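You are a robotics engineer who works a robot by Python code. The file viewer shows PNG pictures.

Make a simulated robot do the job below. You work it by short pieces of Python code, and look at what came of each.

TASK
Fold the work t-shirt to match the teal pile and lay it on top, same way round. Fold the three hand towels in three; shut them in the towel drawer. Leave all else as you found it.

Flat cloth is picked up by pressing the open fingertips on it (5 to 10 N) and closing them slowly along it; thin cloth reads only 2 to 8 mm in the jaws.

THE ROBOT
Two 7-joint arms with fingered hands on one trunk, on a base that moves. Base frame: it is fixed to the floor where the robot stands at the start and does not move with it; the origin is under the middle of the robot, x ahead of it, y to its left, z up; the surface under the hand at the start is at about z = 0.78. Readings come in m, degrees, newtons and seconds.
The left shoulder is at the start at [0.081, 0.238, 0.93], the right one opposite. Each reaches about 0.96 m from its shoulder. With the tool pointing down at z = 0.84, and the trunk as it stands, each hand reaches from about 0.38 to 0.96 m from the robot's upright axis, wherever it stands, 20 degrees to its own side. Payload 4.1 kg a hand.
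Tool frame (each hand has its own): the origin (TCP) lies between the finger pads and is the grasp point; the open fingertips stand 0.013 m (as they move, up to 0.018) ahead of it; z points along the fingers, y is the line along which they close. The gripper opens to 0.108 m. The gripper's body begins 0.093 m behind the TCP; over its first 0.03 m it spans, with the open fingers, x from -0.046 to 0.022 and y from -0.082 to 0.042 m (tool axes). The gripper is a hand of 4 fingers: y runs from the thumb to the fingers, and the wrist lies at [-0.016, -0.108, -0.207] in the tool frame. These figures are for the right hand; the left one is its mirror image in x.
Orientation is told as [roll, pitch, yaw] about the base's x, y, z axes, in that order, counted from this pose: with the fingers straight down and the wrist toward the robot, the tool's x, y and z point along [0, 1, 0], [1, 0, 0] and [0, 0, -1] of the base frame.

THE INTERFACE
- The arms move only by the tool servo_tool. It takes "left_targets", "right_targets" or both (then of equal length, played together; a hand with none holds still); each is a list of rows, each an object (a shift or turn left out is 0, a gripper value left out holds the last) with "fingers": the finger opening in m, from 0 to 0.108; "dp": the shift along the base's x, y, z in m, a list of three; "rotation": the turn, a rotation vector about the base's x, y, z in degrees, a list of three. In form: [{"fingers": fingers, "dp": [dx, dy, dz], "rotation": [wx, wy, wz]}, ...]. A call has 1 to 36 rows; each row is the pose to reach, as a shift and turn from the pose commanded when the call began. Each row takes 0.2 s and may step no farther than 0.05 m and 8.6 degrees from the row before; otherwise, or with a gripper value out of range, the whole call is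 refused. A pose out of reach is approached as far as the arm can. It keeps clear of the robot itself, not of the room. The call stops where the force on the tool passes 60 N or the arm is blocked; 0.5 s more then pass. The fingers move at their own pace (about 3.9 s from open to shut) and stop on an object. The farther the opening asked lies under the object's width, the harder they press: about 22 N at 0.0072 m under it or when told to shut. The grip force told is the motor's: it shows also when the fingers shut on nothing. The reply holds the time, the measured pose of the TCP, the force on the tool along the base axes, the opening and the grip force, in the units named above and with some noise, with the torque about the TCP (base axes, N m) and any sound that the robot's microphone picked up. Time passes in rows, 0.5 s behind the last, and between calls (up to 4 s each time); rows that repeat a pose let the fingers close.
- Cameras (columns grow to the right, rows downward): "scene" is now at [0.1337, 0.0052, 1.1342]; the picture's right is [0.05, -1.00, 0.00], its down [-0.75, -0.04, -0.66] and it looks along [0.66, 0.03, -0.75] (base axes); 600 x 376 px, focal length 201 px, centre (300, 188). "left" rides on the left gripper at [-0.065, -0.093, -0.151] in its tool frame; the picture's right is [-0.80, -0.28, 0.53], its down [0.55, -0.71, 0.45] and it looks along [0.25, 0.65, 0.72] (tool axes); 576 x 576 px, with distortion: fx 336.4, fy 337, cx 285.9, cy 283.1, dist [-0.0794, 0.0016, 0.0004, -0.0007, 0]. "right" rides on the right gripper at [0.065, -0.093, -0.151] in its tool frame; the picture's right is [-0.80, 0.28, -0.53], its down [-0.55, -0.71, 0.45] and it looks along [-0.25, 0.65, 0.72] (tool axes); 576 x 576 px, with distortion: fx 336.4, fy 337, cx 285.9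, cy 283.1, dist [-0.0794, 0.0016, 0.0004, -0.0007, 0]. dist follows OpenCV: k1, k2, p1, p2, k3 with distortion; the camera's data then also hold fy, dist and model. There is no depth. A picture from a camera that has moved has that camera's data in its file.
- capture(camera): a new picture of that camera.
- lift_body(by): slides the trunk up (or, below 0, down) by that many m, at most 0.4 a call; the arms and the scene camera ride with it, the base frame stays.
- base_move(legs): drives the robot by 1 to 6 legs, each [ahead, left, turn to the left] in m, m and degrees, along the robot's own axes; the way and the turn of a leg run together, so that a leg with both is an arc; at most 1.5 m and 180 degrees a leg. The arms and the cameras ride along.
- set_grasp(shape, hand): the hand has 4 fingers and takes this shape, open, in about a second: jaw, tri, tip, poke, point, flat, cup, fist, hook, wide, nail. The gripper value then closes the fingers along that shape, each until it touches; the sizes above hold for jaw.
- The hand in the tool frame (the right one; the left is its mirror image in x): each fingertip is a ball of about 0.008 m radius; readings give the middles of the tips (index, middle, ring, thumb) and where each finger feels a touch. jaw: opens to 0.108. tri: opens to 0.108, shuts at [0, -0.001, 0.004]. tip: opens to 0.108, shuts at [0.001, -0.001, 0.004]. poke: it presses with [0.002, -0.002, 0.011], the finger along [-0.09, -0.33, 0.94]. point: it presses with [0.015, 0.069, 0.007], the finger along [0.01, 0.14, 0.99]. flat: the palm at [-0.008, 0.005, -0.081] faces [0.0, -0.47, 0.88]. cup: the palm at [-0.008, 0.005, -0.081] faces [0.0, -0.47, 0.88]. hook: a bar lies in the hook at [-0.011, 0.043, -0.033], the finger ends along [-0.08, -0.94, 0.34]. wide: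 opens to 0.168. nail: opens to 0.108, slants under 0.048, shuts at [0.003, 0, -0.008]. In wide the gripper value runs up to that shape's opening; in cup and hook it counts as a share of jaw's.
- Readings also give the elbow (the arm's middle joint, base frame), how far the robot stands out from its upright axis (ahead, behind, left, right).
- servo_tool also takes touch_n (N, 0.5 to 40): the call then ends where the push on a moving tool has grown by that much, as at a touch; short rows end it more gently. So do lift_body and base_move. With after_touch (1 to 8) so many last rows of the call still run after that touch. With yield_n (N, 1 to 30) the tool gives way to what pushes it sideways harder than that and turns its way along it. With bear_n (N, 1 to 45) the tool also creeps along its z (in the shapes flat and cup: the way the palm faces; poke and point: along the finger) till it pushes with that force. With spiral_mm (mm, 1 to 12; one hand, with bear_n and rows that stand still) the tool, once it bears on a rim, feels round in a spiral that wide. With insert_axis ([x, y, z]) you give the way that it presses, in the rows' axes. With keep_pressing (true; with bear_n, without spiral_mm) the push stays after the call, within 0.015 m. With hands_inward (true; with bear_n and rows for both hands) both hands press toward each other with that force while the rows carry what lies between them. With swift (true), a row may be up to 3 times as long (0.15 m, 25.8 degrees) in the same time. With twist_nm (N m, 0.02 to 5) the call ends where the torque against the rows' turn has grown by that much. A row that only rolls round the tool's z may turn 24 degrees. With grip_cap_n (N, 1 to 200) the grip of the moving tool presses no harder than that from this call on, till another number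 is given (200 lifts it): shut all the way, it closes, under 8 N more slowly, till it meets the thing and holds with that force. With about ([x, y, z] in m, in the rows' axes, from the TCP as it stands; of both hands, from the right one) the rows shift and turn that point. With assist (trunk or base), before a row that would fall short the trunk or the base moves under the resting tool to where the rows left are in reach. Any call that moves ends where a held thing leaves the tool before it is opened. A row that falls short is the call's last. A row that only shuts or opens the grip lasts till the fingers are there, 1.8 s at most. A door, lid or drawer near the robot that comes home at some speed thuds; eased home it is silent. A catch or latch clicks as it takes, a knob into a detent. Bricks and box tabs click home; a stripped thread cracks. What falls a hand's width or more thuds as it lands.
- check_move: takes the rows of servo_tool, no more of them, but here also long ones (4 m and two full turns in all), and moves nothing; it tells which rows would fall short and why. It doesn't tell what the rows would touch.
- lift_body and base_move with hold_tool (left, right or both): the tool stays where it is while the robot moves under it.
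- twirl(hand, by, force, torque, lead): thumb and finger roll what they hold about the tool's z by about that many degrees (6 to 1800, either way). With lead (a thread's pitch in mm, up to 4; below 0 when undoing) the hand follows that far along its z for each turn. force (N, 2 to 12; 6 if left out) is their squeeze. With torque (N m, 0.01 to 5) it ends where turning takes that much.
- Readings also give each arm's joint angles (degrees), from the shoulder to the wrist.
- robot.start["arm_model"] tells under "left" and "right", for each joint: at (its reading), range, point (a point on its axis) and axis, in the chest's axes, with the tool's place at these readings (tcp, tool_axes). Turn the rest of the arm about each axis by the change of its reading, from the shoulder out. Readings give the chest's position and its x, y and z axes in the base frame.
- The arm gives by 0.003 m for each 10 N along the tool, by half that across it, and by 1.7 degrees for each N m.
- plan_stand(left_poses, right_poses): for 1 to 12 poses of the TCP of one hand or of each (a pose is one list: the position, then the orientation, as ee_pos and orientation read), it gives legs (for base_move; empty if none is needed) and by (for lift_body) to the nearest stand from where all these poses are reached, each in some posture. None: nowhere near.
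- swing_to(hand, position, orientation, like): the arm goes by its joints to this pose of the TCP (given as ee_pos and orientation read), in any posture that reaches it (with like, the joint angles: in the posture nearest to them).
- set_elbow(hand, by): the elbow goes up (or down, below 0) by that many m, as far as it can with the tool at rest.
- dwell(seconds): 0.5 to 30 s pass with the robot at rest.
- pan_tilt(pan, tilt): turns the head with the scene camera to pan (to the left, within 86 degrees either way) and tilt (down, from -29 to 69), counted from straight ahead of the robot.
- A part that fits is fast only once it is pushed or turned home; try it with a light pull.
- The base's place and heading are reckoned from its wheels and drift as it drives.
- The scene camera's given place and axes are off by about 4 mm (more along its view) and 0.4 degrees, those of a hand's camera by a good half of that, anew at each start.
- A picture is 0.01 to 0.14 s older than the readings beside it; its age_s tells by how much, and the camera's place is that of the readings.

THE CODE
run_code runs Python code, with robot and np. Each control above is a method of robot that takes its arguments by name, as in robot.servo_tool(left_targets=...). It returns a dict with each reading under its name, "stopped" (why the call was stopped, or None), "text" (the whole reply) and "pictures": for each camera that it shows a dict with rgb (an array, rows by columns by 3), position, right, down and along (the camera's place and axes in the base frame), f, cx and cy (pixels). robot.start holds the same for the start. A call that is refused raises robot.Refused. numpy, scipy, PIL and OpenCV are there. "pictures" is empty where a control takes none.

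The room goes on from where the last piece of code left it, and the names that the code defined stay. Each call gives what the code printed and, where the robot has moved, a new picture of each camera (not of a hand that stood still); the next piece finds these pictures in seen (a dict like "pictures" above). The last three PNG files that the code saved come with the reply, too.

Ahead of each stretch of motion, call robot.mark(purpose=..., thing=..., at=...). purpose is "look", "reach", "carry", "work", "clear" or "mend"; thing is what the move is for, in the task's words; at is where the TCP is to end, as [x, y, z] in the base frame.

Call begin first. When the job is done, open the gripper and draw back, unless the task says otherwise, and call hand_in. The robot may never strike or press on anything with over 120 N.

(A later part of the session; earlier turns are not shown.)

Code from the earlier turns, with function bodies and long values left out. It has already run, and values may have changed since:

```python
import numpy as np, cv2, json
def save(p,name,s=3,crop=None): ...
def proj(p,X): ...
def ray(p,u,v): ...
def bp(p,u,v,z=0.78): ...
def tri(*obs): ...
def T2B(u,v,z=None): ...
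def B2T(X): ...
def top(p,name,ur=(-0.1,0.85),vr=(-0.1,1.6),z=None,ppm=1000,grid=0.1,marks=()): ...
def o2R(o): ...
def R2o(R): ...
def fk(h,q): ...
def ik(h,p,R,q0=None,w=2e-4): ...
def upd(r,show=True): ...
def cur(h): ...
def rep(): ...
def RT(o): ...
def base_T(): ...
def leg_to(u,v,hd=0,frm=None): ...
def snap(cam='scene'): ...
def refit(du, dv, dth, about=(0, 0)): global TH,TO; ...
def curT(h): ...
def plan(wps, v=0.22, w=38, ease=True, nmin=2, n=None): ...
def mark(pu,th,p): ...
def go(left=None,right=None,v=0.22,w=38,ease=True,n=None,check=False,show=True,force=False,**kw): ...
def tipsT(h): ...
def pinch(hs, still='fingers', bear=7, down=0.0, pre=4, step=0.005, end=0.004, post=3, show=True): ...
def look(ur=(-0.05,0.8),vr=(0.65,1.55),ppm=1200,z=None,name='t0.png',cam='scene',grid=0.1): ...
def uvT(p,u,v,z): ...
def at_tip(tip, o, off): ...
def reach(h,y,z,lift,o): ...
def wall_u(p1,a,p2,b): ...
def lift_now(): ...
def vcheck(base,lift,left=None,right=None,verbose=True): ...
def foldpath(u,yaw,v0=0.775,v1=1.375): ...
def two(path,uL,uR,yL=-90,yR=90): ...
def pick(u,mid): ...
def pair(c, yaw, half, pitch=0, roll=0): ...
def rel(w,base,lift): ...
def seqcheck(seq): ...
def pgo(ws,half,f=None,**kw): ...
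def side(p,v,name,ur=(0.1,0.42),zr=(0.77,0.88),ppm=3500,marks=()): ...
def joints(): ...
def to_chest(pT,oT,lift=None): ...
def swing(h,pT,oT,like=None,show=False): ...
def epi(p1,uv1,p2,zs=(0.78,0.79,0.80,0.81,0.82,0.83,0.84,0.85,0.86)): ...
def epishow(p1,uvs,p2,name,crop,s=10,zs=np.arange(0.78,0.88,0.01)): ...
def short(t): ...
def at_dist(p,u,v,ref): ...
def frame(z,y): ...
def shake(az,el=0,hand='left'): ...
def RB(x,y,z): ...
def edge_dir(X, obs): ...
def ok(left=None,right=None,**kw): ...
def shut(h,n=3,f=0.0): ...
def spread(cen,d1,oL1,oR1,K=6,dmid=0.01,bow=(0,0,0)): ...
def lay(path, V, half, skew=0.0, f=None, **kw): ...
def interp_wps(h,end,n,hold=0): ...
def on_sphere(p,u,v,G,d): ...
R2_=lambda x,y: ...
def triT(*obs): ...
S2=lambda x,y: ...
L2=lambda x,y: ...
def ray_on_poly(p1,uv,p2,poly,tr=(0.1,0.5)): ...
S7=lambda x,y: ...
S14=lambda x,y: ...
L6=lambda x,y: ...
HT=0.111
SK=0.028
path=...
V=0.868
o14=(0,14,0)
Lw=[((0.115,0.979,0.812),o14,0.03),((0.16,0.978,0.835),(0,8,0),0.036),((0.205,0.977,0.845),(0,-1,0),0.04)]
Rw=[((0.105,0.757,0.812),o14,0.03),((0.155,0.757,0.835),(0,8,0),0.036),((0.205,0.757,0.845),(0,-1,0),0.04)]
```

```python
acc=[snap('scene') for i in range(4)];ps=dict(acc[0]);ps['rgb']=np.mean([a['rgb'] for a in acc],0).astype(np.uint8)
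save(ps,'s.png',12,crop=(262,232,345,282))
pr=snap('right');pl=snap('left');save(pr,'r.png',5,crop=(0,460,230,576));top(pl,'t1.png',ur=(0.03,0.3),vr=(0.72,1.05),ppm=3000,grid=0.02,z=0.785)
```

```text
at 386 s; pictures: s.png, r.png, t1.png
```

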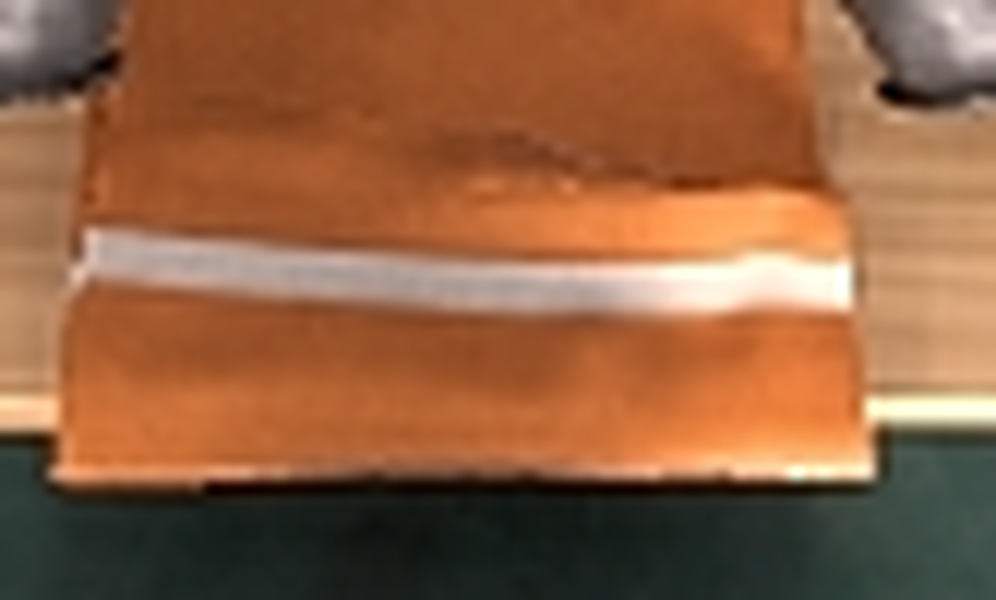

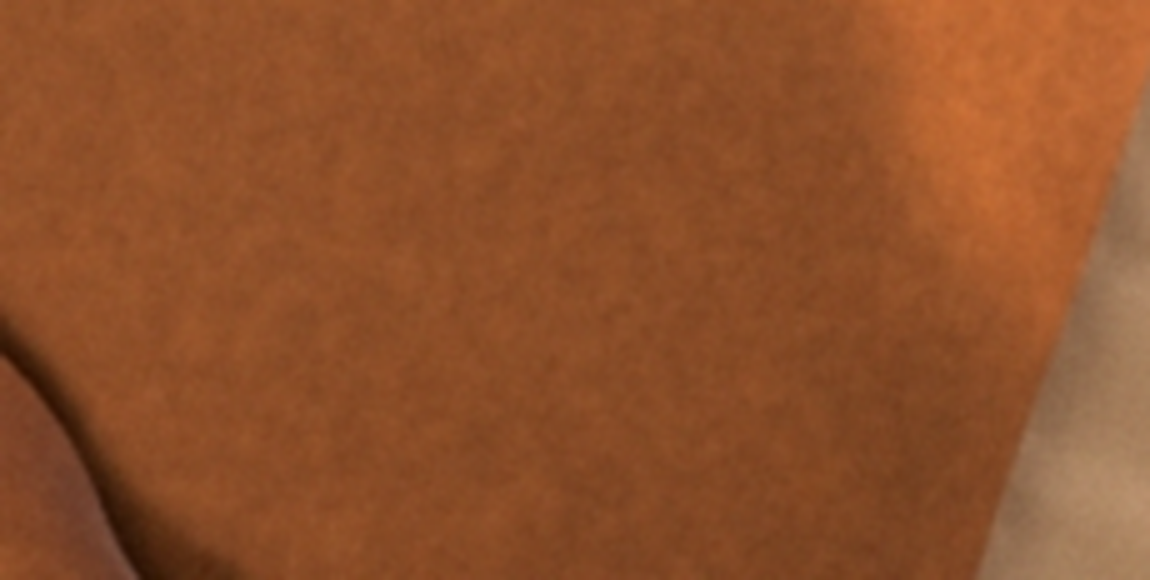

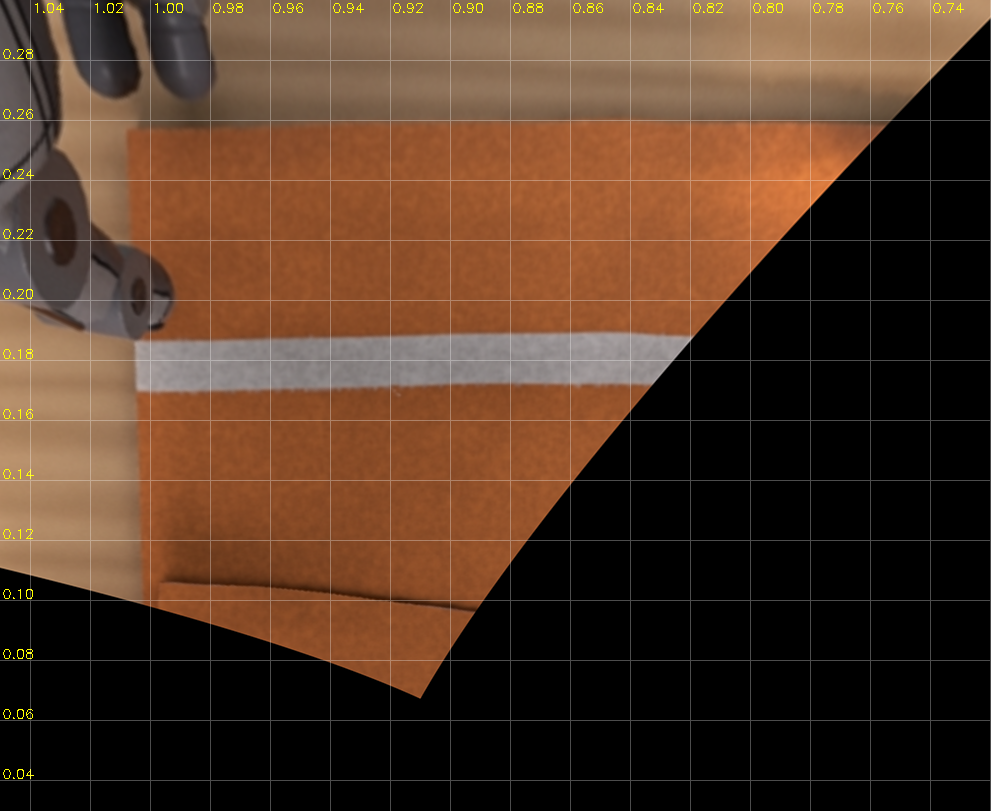

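```python
mark('mend','orange hand towel',(0.055,0.757,0.80))
go(right=[((0.10,0.757,0.845),(0,3,0),0.038),((0.062,0.757,0.832),(0,6,0),0.038)],v=0.14)
pr=snap('right');save(pr,'r.png',2.5,crop=(0,200,400,576))
```

```text
t=387.5 stop=None
  l T[0.2049 0.9771 0.8448] o[-0.3 -0.6  0.1] F[1.4, 0.8, 0.8] op 0.0376 g 0.0
  r T[0.0624 0.7562 0.8325] o[ 0.   5.9 -0.1] F[1.4, 1.0, -0.1] op 0.0382 g 0.1
  right joints allow a turn about the tool's z of: [90.0, -240.0]
at 388 s; pictures: scene, right, r.png
```

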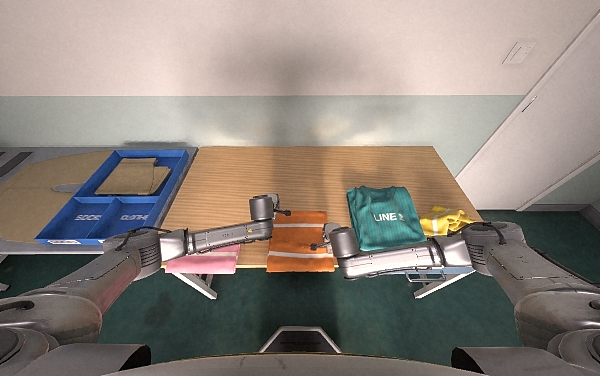

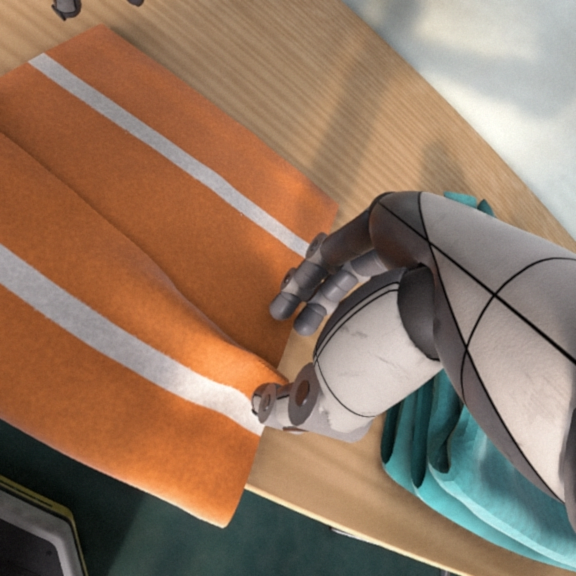

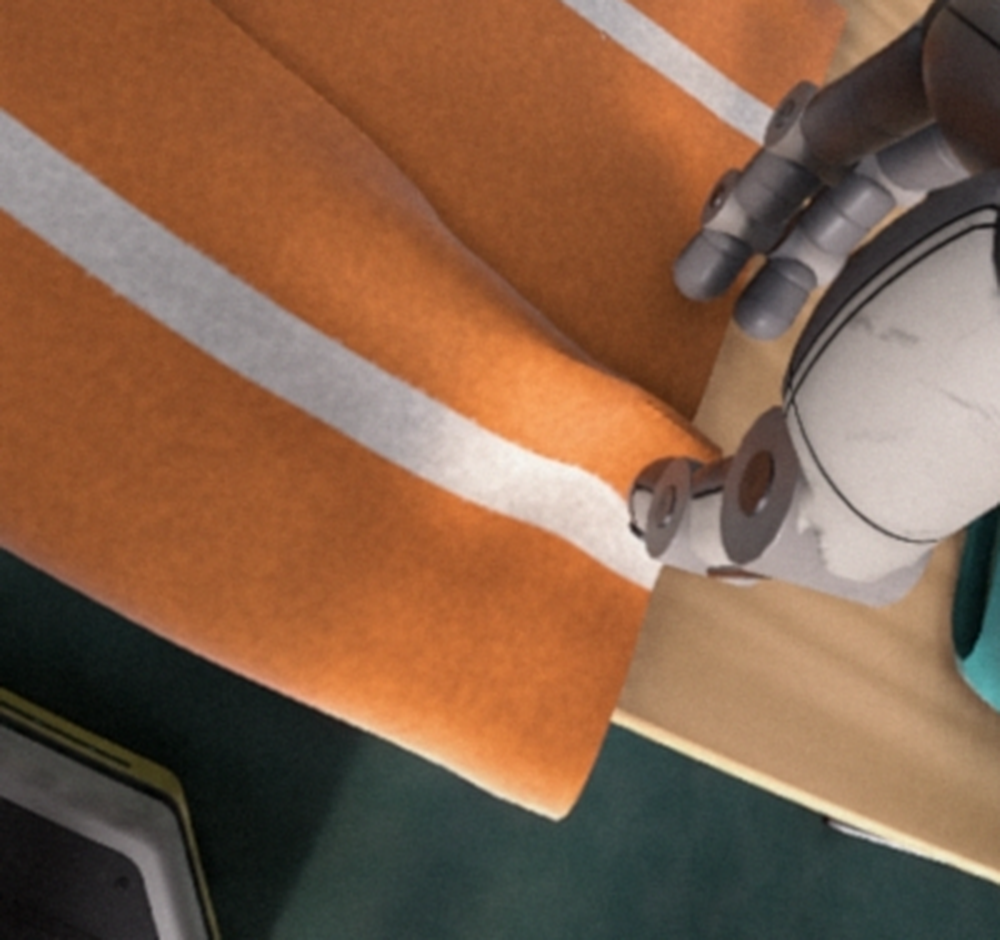

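```python
S12=lambda x,y:(262+x/12,232+y/12);R25=lambda x,y:(x/2.5,200+y/2.5)
print('stripe near corner',triT((ps,*S12(851,310)),(pr,*R25(650,592))))
print('fold corner',triT((ps,*S12(876,478)),(pr,*R25(568,818))))
print('stripe bump',triT((ps,*S12(765,255)),(pr,*R25(585,468))))
for z in (0.795,0.80,0.805):
    print(z,[B2T(bp(pr,*R25(*a),z)).round(3) for a in[(700,435),(600,368),(450,235)]],B2T(bp(ps,*S12(765,190),z)).round(3))
top(pr,'t1.png',ur=(-0.06,0.16),vr=(0.70,0.95),ppm=3500,grid=0.02,z=0.798)
```

```text
stripe near corner (array([0.0264, 0.7273, 0.782 ]), array([0.0008, 0.0008]))
fold corner (array([-0.0268,  0.7232,  0.7739]), array([0.0014, 0.0014]))
stripe bump (array([0.0487, 0.7544, 0.7745]), array([0.0004, 0.0004]))
0.795 [array([0.066, 0.735, 0.795]), array([0.067, 0.768, 0.795]), array([0.077, 0.818, 0.795])] [0.063 0.755 0.795]
0.8 [array([0.063, 0.737, 0.8  ]), array([0.065, 0.769, 0.8  ]), array([0.074, 0.818, 0.8  ])] [0.061 0.756 0.8  ]
0.805 [array([0.061, 0.74 , 0.805]), array([0.063, 0.771, 0.805]), array([0.072, 0.818, 0.805])] [0.059 0.757 0.805]
at 388 s; pictures: t1.png
```

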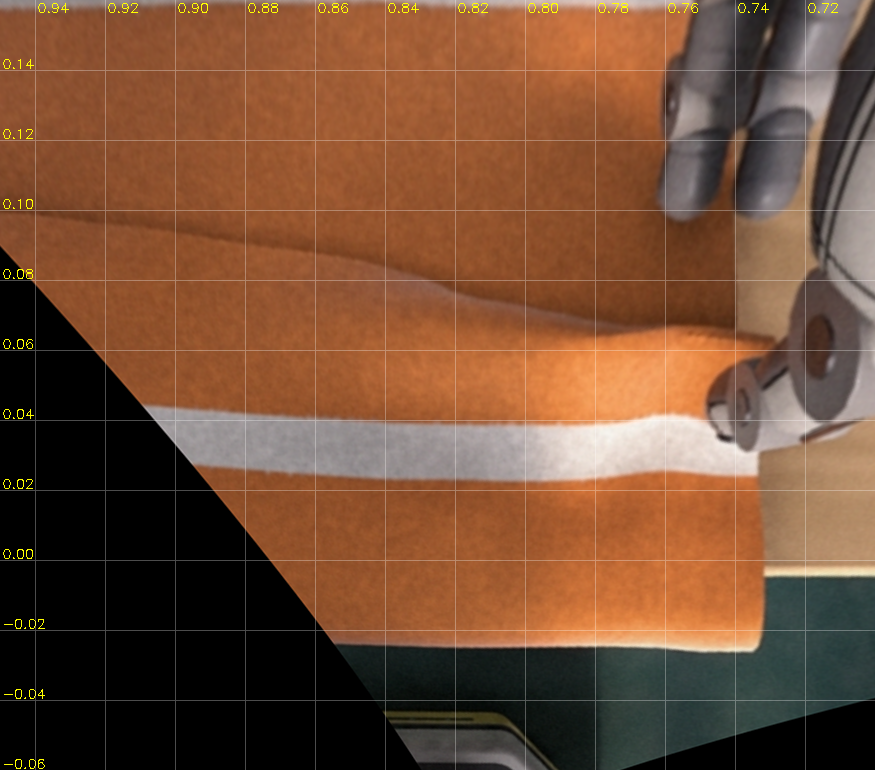

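```python
o4=(0,4,0)
go(right=[((0.052,0.757,0.8005),o4,0.038)],v=0.08,show=False);print(tipsT('right'))
go(right=[((0.051,0.757,0.8005),o4,0.0)],n=7,ease=False,show=False);shut('right',2)
go(right=[((0.052,0.757,0.822),(0,2,0)),((0.058,0.757,0.838),(0,-4,0))],v=0.06)
pr=snap('right');save(pr,'r.png',2.5,crop=(0,200,400,576))
```

```text
[[0.0787 0.7661 0.7942]
 [0.0783 0.7472 0.7946]
 [0.0802 0.7293 0.7973]
 [0.0235 0.7549 0.7991]]
t=391.9 stop=None
  l T[0.205  0.9771 0.8446] o[-0.3 -0.6  0.1] F[0.7, 0.9, 0.3] op 0.0376 g 0.0
  r T[0.0516 0.7569 0.8009] o[0.2 4.  0. ] F[1.6, 0.3, 1.1] op 0.0135 g 22.6
  right joints allow a turn about the tool's z of: [90.0, -230.0]
t=393.6 stop=None
  l T[0.205  0.9771 0.8446] o[-0.3 -0.5  0.2] F[0.6, 0.8, 0.3] op 0.0376 g 0.0
  r T[0.0576 0.7573 0.8376] o[-0.2 -4.  -0. ] F[0.2, -0.2, 0.0] op 0.0106 g 22.4
  right joints allow a turn about the tool's z of: [70.0, -360.0]
at 394 s; pictures: scene, right, r.png
```

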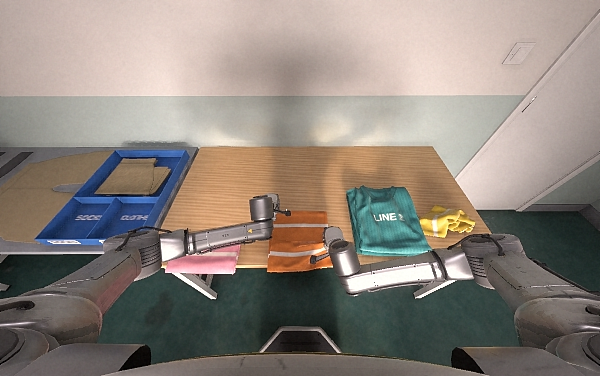

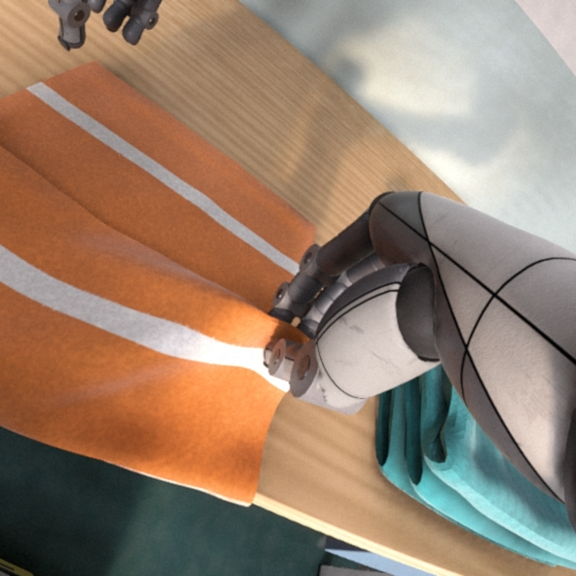

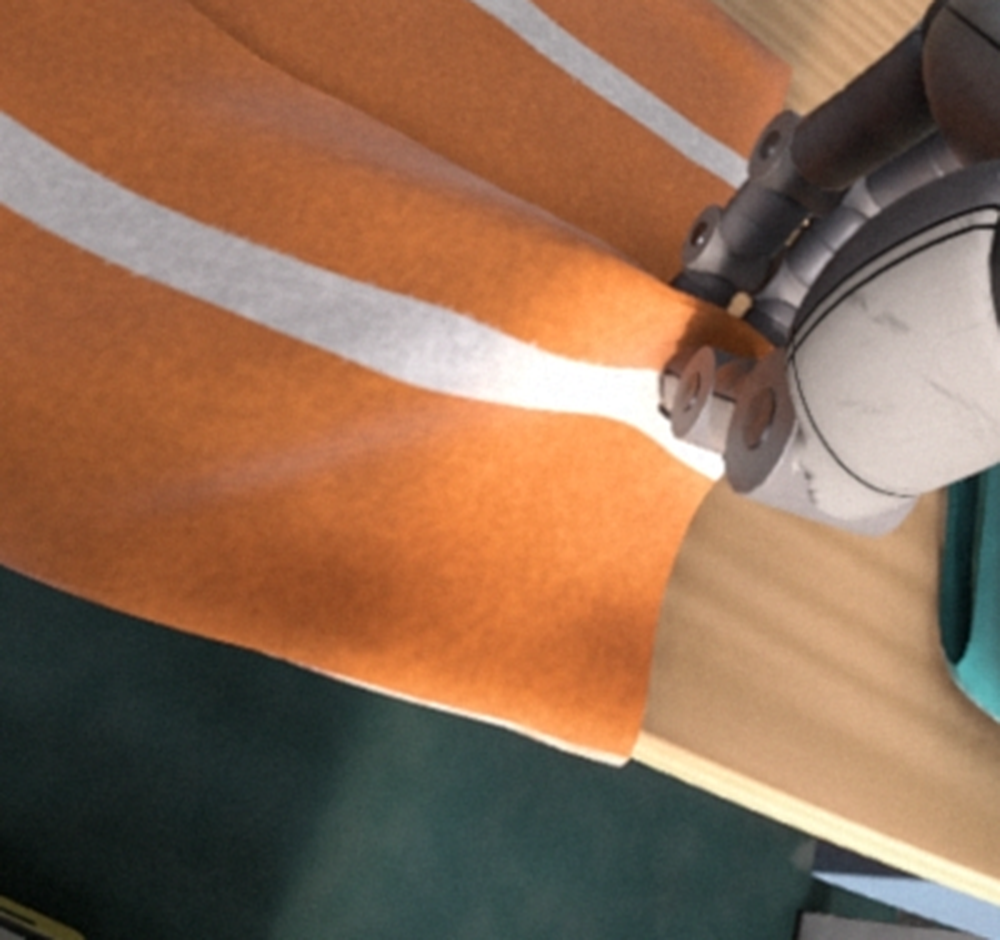

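```python
o35=(0,-35,0)
go(right=[((0.060,0.757,0.836),(0,-22,0)),((0.050,0.757,0.822),o35),((0.038,0.757,0.811),o35)],v=0.05,w=30,show=False)
go(right=[((0.047,0.757,0.818),o35,0.04)],n=7,ease=False,show=False)
go(right=[((0.045,0.757,0.84),(0,-25,0),0.04),((0.09,0.757,0.86),(0,-10,0),0.04)],v=0.12)
pr=snap('right');top(pr,'t1.png',ur=(-0.06,0.28),vr=(0.70,1.02),ppm=3000,grid=0.02,z=0.787)
```

```text
t=399.6 stop=None
  l T[0.2049 0.977  0.8448] o[-0.3 -0.6  0.1] F[0.7, 2.0, -0.6] op 0.0376 g 0.1
  r T[0.0894 0.7568 0.8603] o[  0.3 -10.2   0.1] F[0.4, -0.8, -0.3] op 0.0395 g 0.1
  right joints allow a turn about the tool's z of: [100.0, -360.0]
at 400 s; pictures: scene, right, t1.png
```

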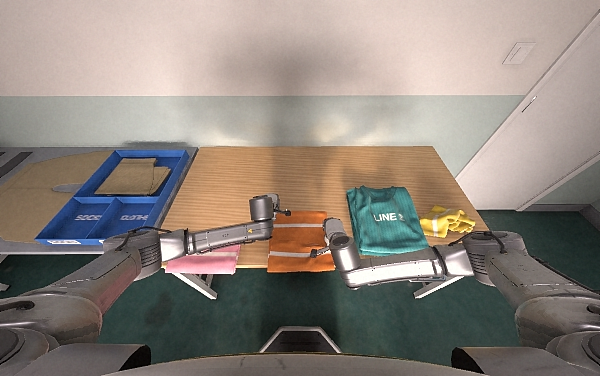

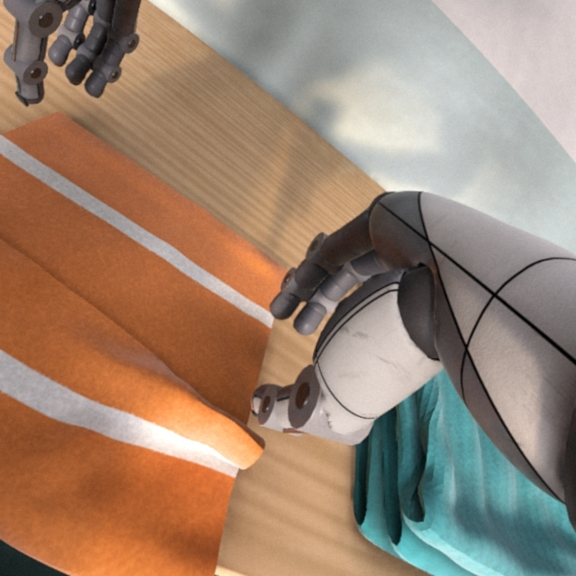

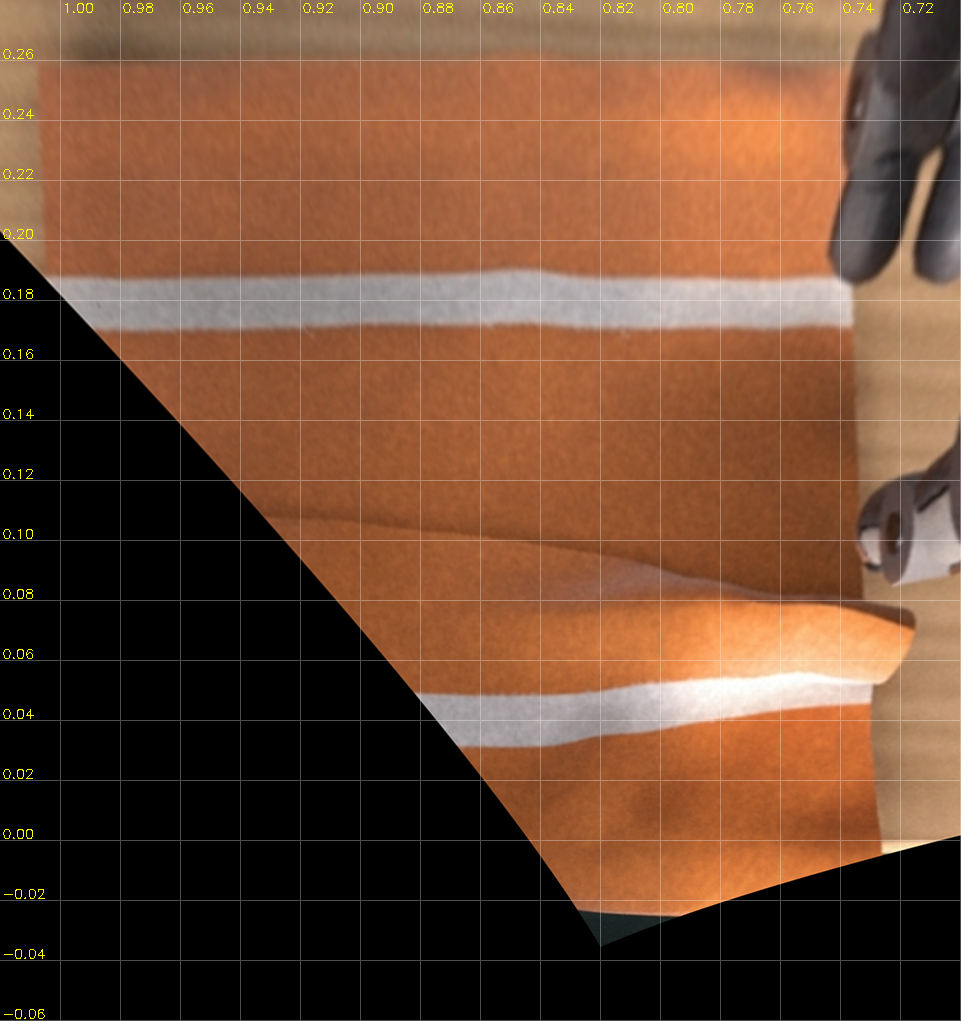

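```python
side(pr,0.7305,'t1.png',ur=(-0.03,0.15),zr=(0.77,0.85),ppm=6000)
save(pr,'r.png',6,crop=(130,360,300,520))
ps=snap('scene');save(ps,'s.png',12,crop=(262,222,345,282))
```

```text
at 400 s; pictures: t1.png, r.png, s.png
```

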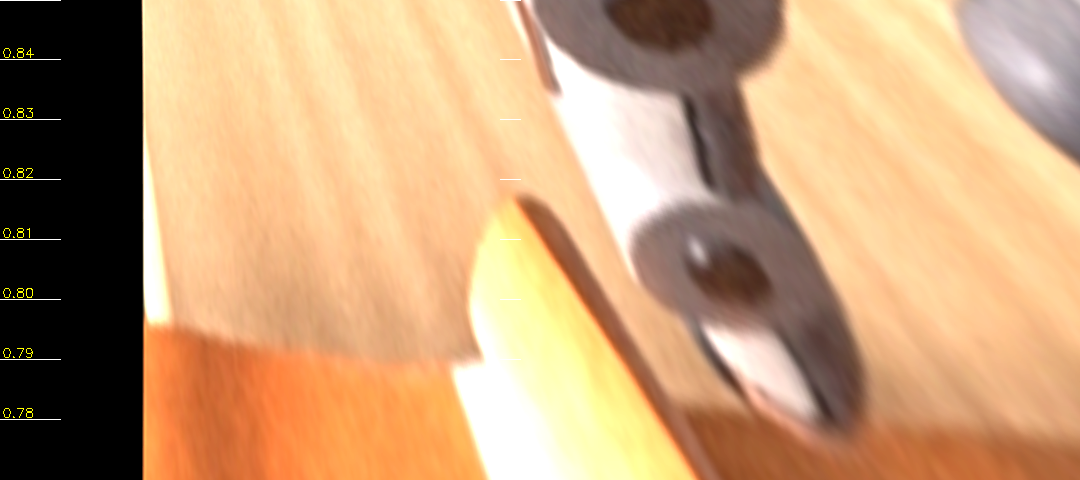

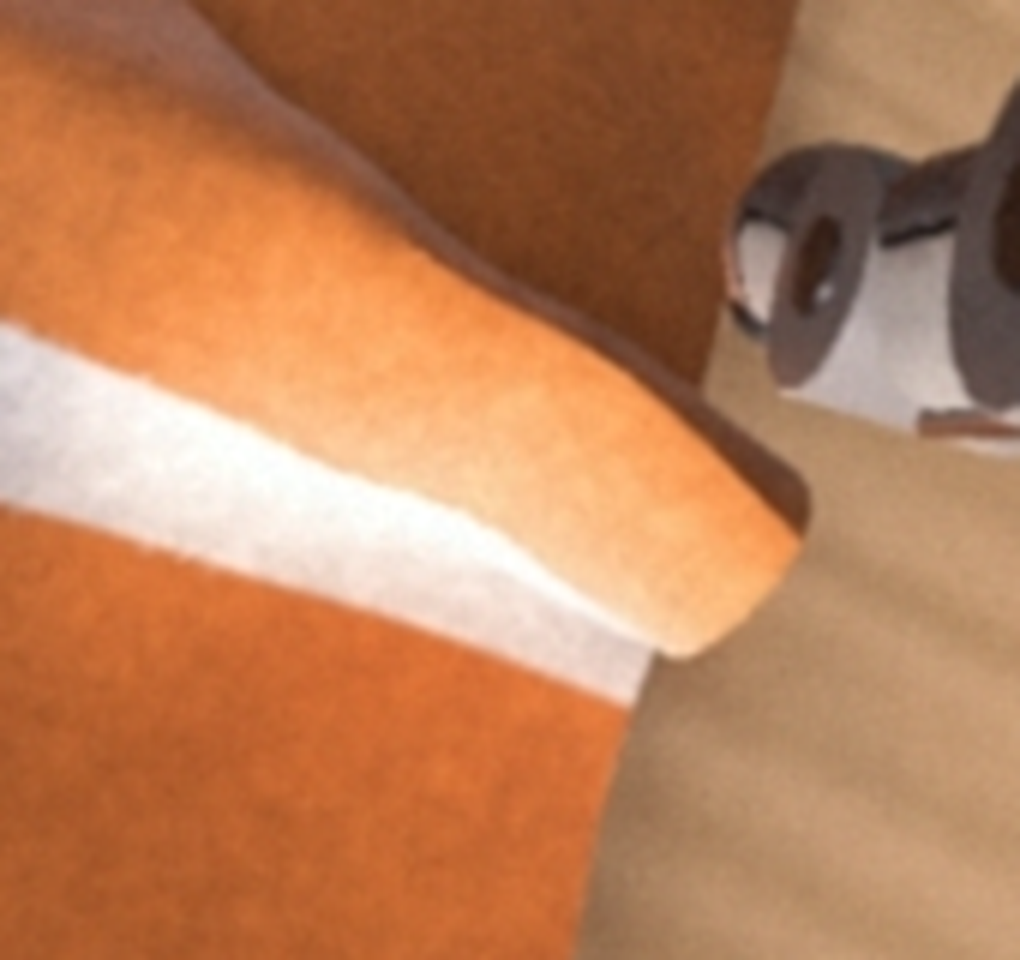

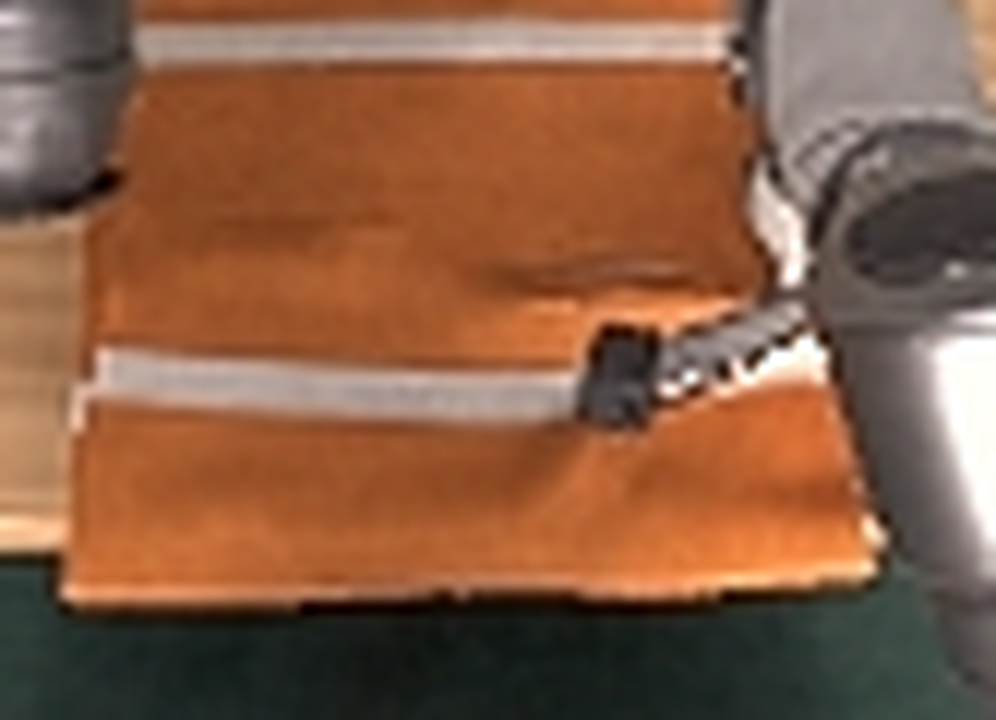

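```python
o18=(0,16,0);fL=(0,0.0278,0.004)
tp=[(0.088,0.835),(0.068,0.823),(0.052,0.811),(0.047,0.8025),(0.06,0.801),(0.085,0.7995),(0.112,0.799)]
Rw=[(at_tip((u,0.753,z),o18,fL),o18,0.04) for u,z in tp]
mark('mend','orange hand towel',Rw[-1][0])
go(right=Rw[:1],v=0.1,show=False)
go(right=Rw[1:]+[((0.125,0.755,0.845),(0,4,0),0.04)],v=0.045)
pr=snap('right');top(pr,'t1.png',ur=(-0.06,0.28),vr=(0.70,1.02),ppm=3000,grid=0.02,z=0.787)
```

```text
t=405.8 stop=None
  l T[0.205  0.9771 0.8446] o[-0.3 -0.6  0.1] F[-1.6, 1.7, 1.0] op 0.0376 g 0.0
  r T[0.1253 0.755  0.8443] o[-0.1  4.1  0. ] F[0.4, 0.9, -1.6] op 0.0395 g 0.1
  right joints allow a turn about the tool's z of: [80.0, -360.0]
at 406 s; pictures: scene, right, t1.png
```

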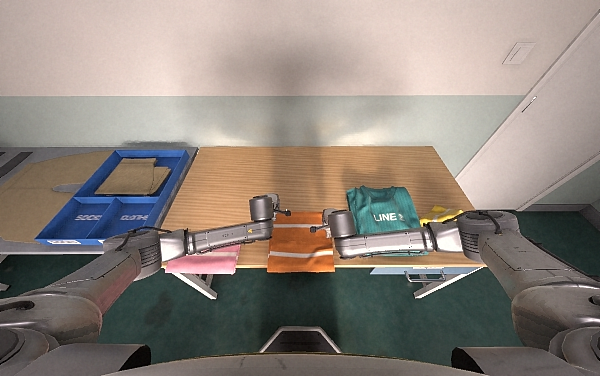

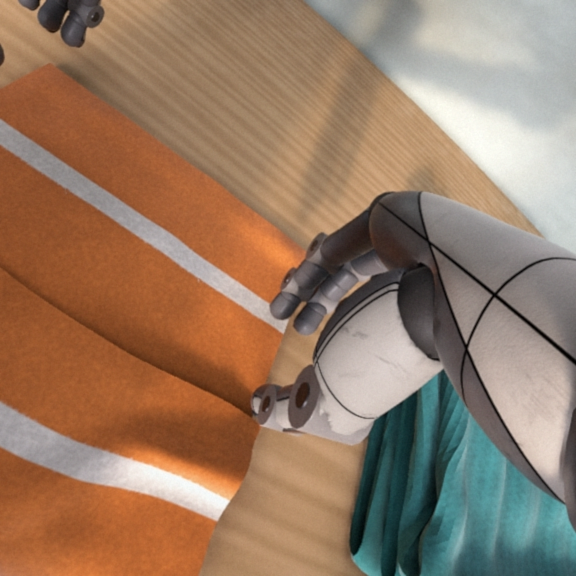

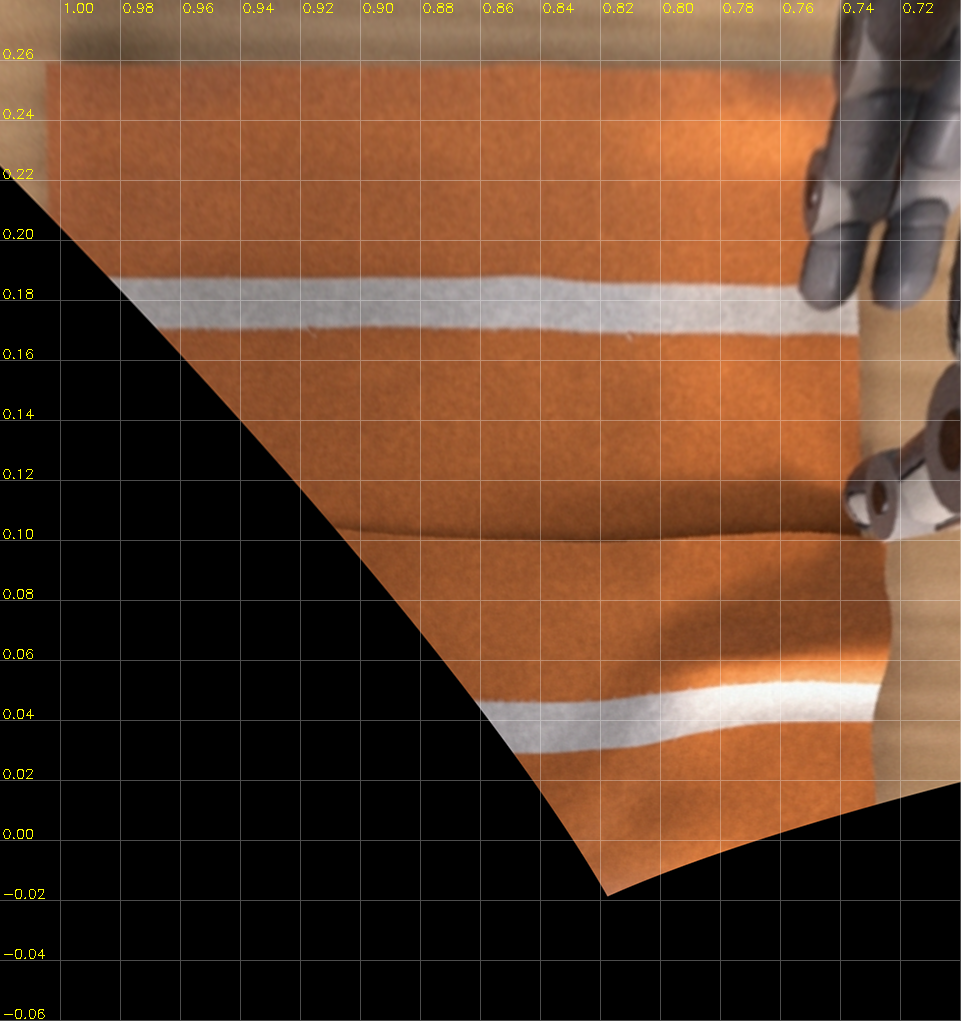

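```python
o=(0,-1,0)
mark('reach','orange hand towel',(0.226,0.759,0.797))
Lw=[((0.212,0.979,0.84),o,0.037),((0.226,0.981,0.815),o,0.037),((0.2275,0.981,0.797),o,0.037)]
Rw=[((0.20,0.758,0.835),o,0.037),((0.224,0.760,0.815),o,0.037),((0.2255,0.760,0.797),o,0.037)]
go(Lw,Rw,v=0.12,show=False);print(tipsT('left'),tipsT('right'))
mark('work','orange hand towel',(0.21,0.759,0.795))
pinch(['left','right'],still='thumb',pre=4,bear=7)
```

```text
[[0.2535 0.9719 0.7925]
 [0.2538 0.9897 0.7925]
 [0.2538 1.0077 0.7975]
 [0.2003 0.9822 0.7936]] [[0.2528 0.7692 0.7933]
 [0.2526 0.7503 0.7932]
 [0.2516 0.7321 0.7982]
 [0.1986 0.7582 0.7943]]
t=411.4 stop=None
  l T[0.2118 0.9802 0.7941] o[-0.  -1.4  0.1] F[0.2, 1.6, 8.3] op 0.0084 g 21.5
  r T[0.2093 0.7604 0.7942] o[ 0.1 -1.2 -0.1] F[2.2, -0.1, 6.3] op 0.0038 g 21.5
  left joints allow a turn about the tool's z of: [110.0, -50.0]
  right joints allow a turn about the tool's z of: [60.0, -110.0]
at 411 s; pictures: scene, right, left
```

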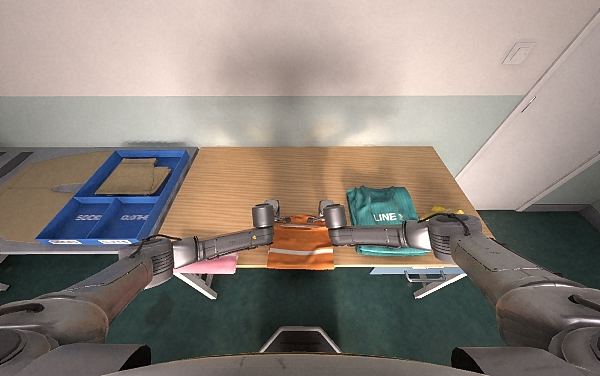

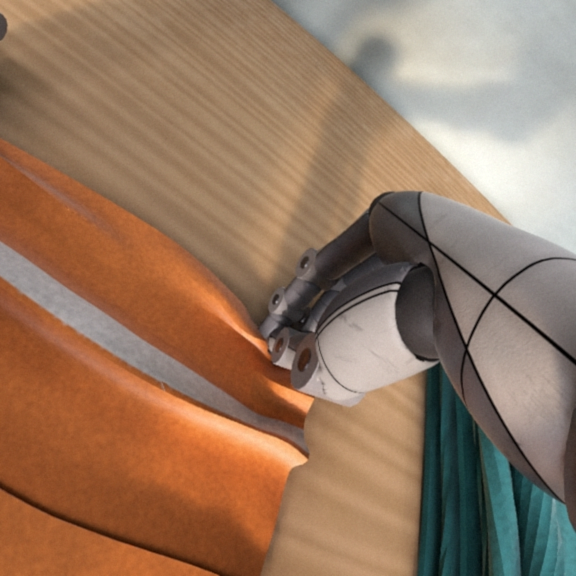

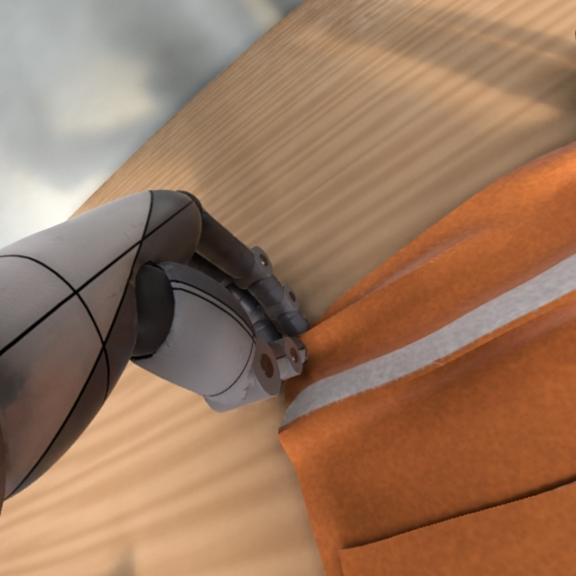

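```python
mark('work','orange hand towel',(0.16,0.76,0.865))
Lw=[((0.205,0.980,0.815),(0,0,0)),((0.165,0.980,0.865),(0,3,0))]
Rw=[((0.203,0.760,0.815),(0,0,0)),((0.165,0.760,0.865),(0,3,0))]
go(Lw,Rw,v=0.08)
```

```text
t=412.4 stop=stopped in row 3 (right hand): the held thing left the tool; the commanded pose is now the measured one
  l T[0.2029 0.9812 0.812 ] o[-0.1  0.1  0.1] F[1.4, 1.1, 0.6] op 0.0068 g 21.7
  r T[0.2021 0.7596 0.8124] o[-0.3  0.3 -0.1] F[1.8, 1.1, -1.7] op 0.0006 g 21.6
  left joints allow a turn about the tool's z of: [120.0, -50.0]
  right joints allow a turn about the tool's z of: [60.0, -120.0]
  stopped in row 3 (right hand): the held thing left the tool; the commanded pose is now the measured one
at 412 s; pictures: scene, right, left
```

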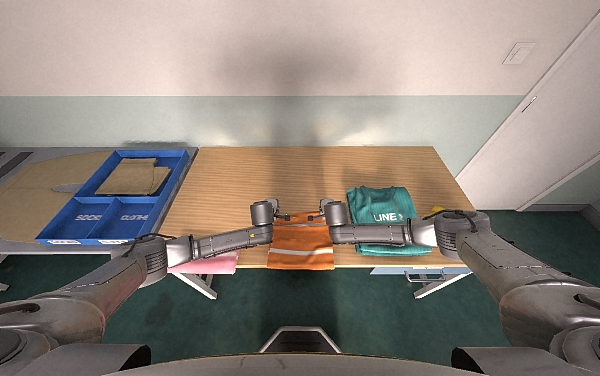

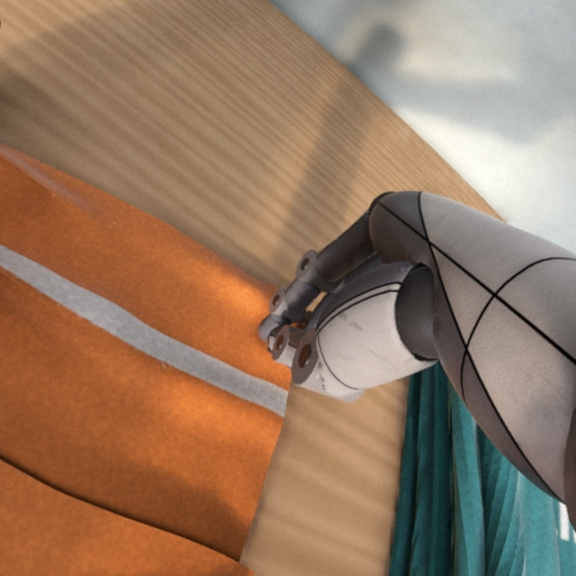

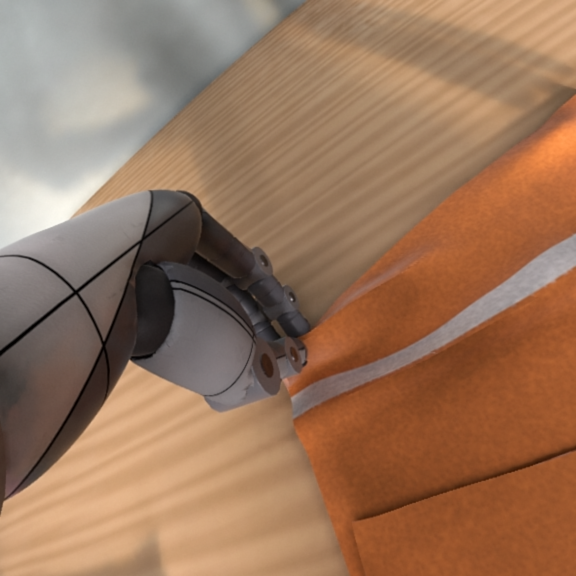

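```python
pr=snap('right');top(pr,'t1.png',ur=(0.08,0.30),vr=(0.70,0.95),ppm=3500,grid=0.02,z=0.784)
```

```text
at 412 s; pictures: t1.png
```

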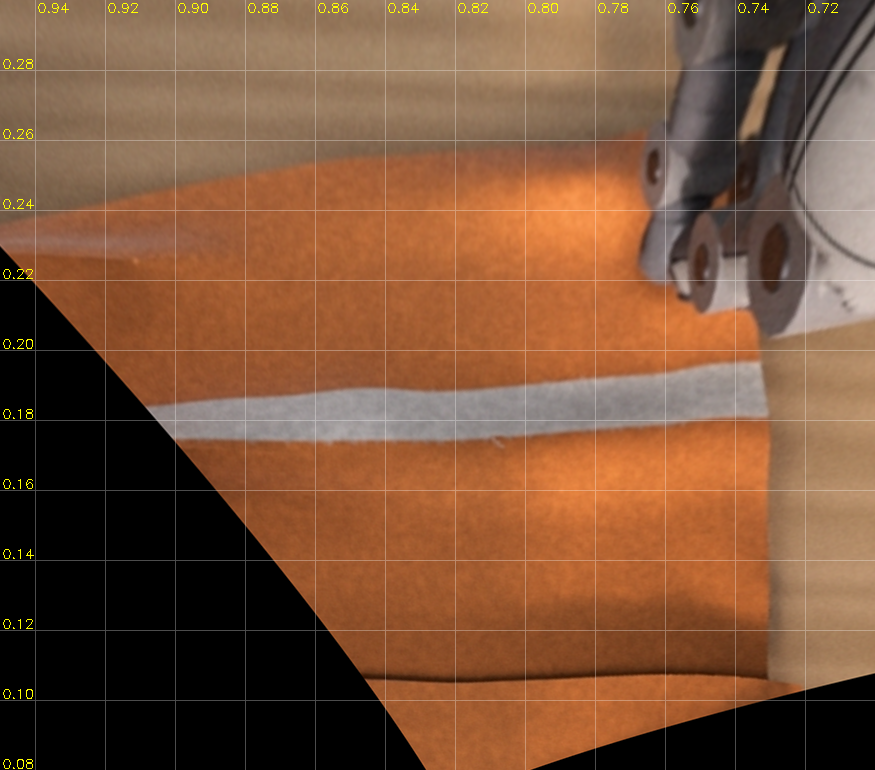

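```python
o=(0,-2.5,0)
mark('mend','orange hand towel',(0.229,0.759,0.797))
go(right=[((0.222,0.759,0.815),o,0.04)],n=6,ease=False,show=False)
go(right=[((0.229,0.759,0.797),o,0.04)],v=0.06,show=False);print(tipsT('right'))
pinch(['right'],still='thumb',pre=4,bear=8);print(tipsT('right'))
```

```text
[[0.2567 0.7673 0.7939]
 [0.2573 0.7473 0.7948]
 [0.2565 0.7316 0.7973]
 [0.2012 0.757  0.7923]]
t=418.9 stop=None
  l T[0.2028 0.9812 0.8121] o[-0.1  0.1  0.1] F[-0.8, 2.8, 0.8] op 0.0042 g 21.8
  r T[0.2123 0.7601 0.7946] o[ 0.2 -3.1 -0. ] F[3.6, 2.0, 10.0] op 0.0068 g 21.9
  right joints allow a turn about the tool's z of: [60.0, -110.0]
[[0.2254 0.7693 0.79  ]
 [0.2236 0.7504 0.7926]
 [0.2193 0.7324 0.7936]
 [0.2128 0.7627 0.7955]]
at 419 s; pictures: scene, right
```

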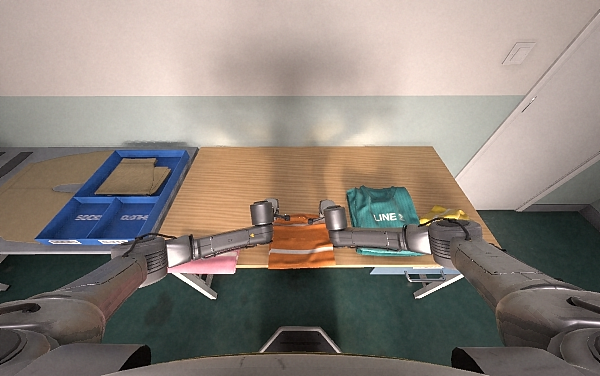

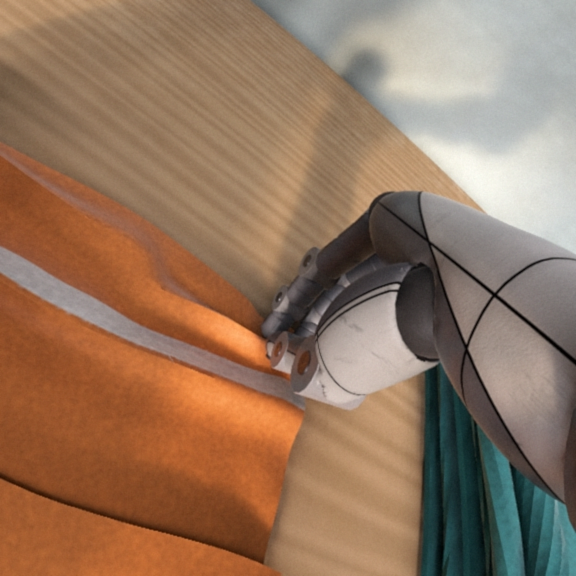

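```python
mark('work','orange hand towel',(0.04,0.759,0.815))
Lw=[((0.202,0.980,0.817),(0,0,0)),((0.165,0.980,0.862),(0,3,0)),((0.11,0.979,0.876),(0,8,0)),((0.06,0.978,0.848),(0,13,0)),((0.042,0.977,0.818),(0,16,0))]
Rw=[((0.206,0.760,0.817),(0,-1,0)),((0.167,0.760,0.862),(0,3,0)),((0.11,0.759,0.876),(0,8,0)),((0.06,0.758,0.848),(0,13,0)),((0.042,0.757,0.818),(0,16,0))]
go(Lw,Rw,v=0.09)
ps=look(ur=(-0.1,0.3),vr=(0.65,1.1),ppm=2000,grid=0.05,z=0.79)
```

```text
t=422.4 stop=None
  l T[0.0423 0.977  0.8182] o[ 0.2 16.  -0. ] F[1.2, 0.1, 2.5] op 0.0042 g 22.1
  r T[0.0407 0.7556 0.8141] o[-0.1 16.3  0.2] F[1.2, 1.5, 1.1] op 0.0000 g 22.6
  left joints allow a turn about the tool's z of: [70.0, -50.0]
  right joints allow a turn about the tool's z of: [60.0, -360.0]
at 422 s; pictures: scene, right, left, t0.png
```

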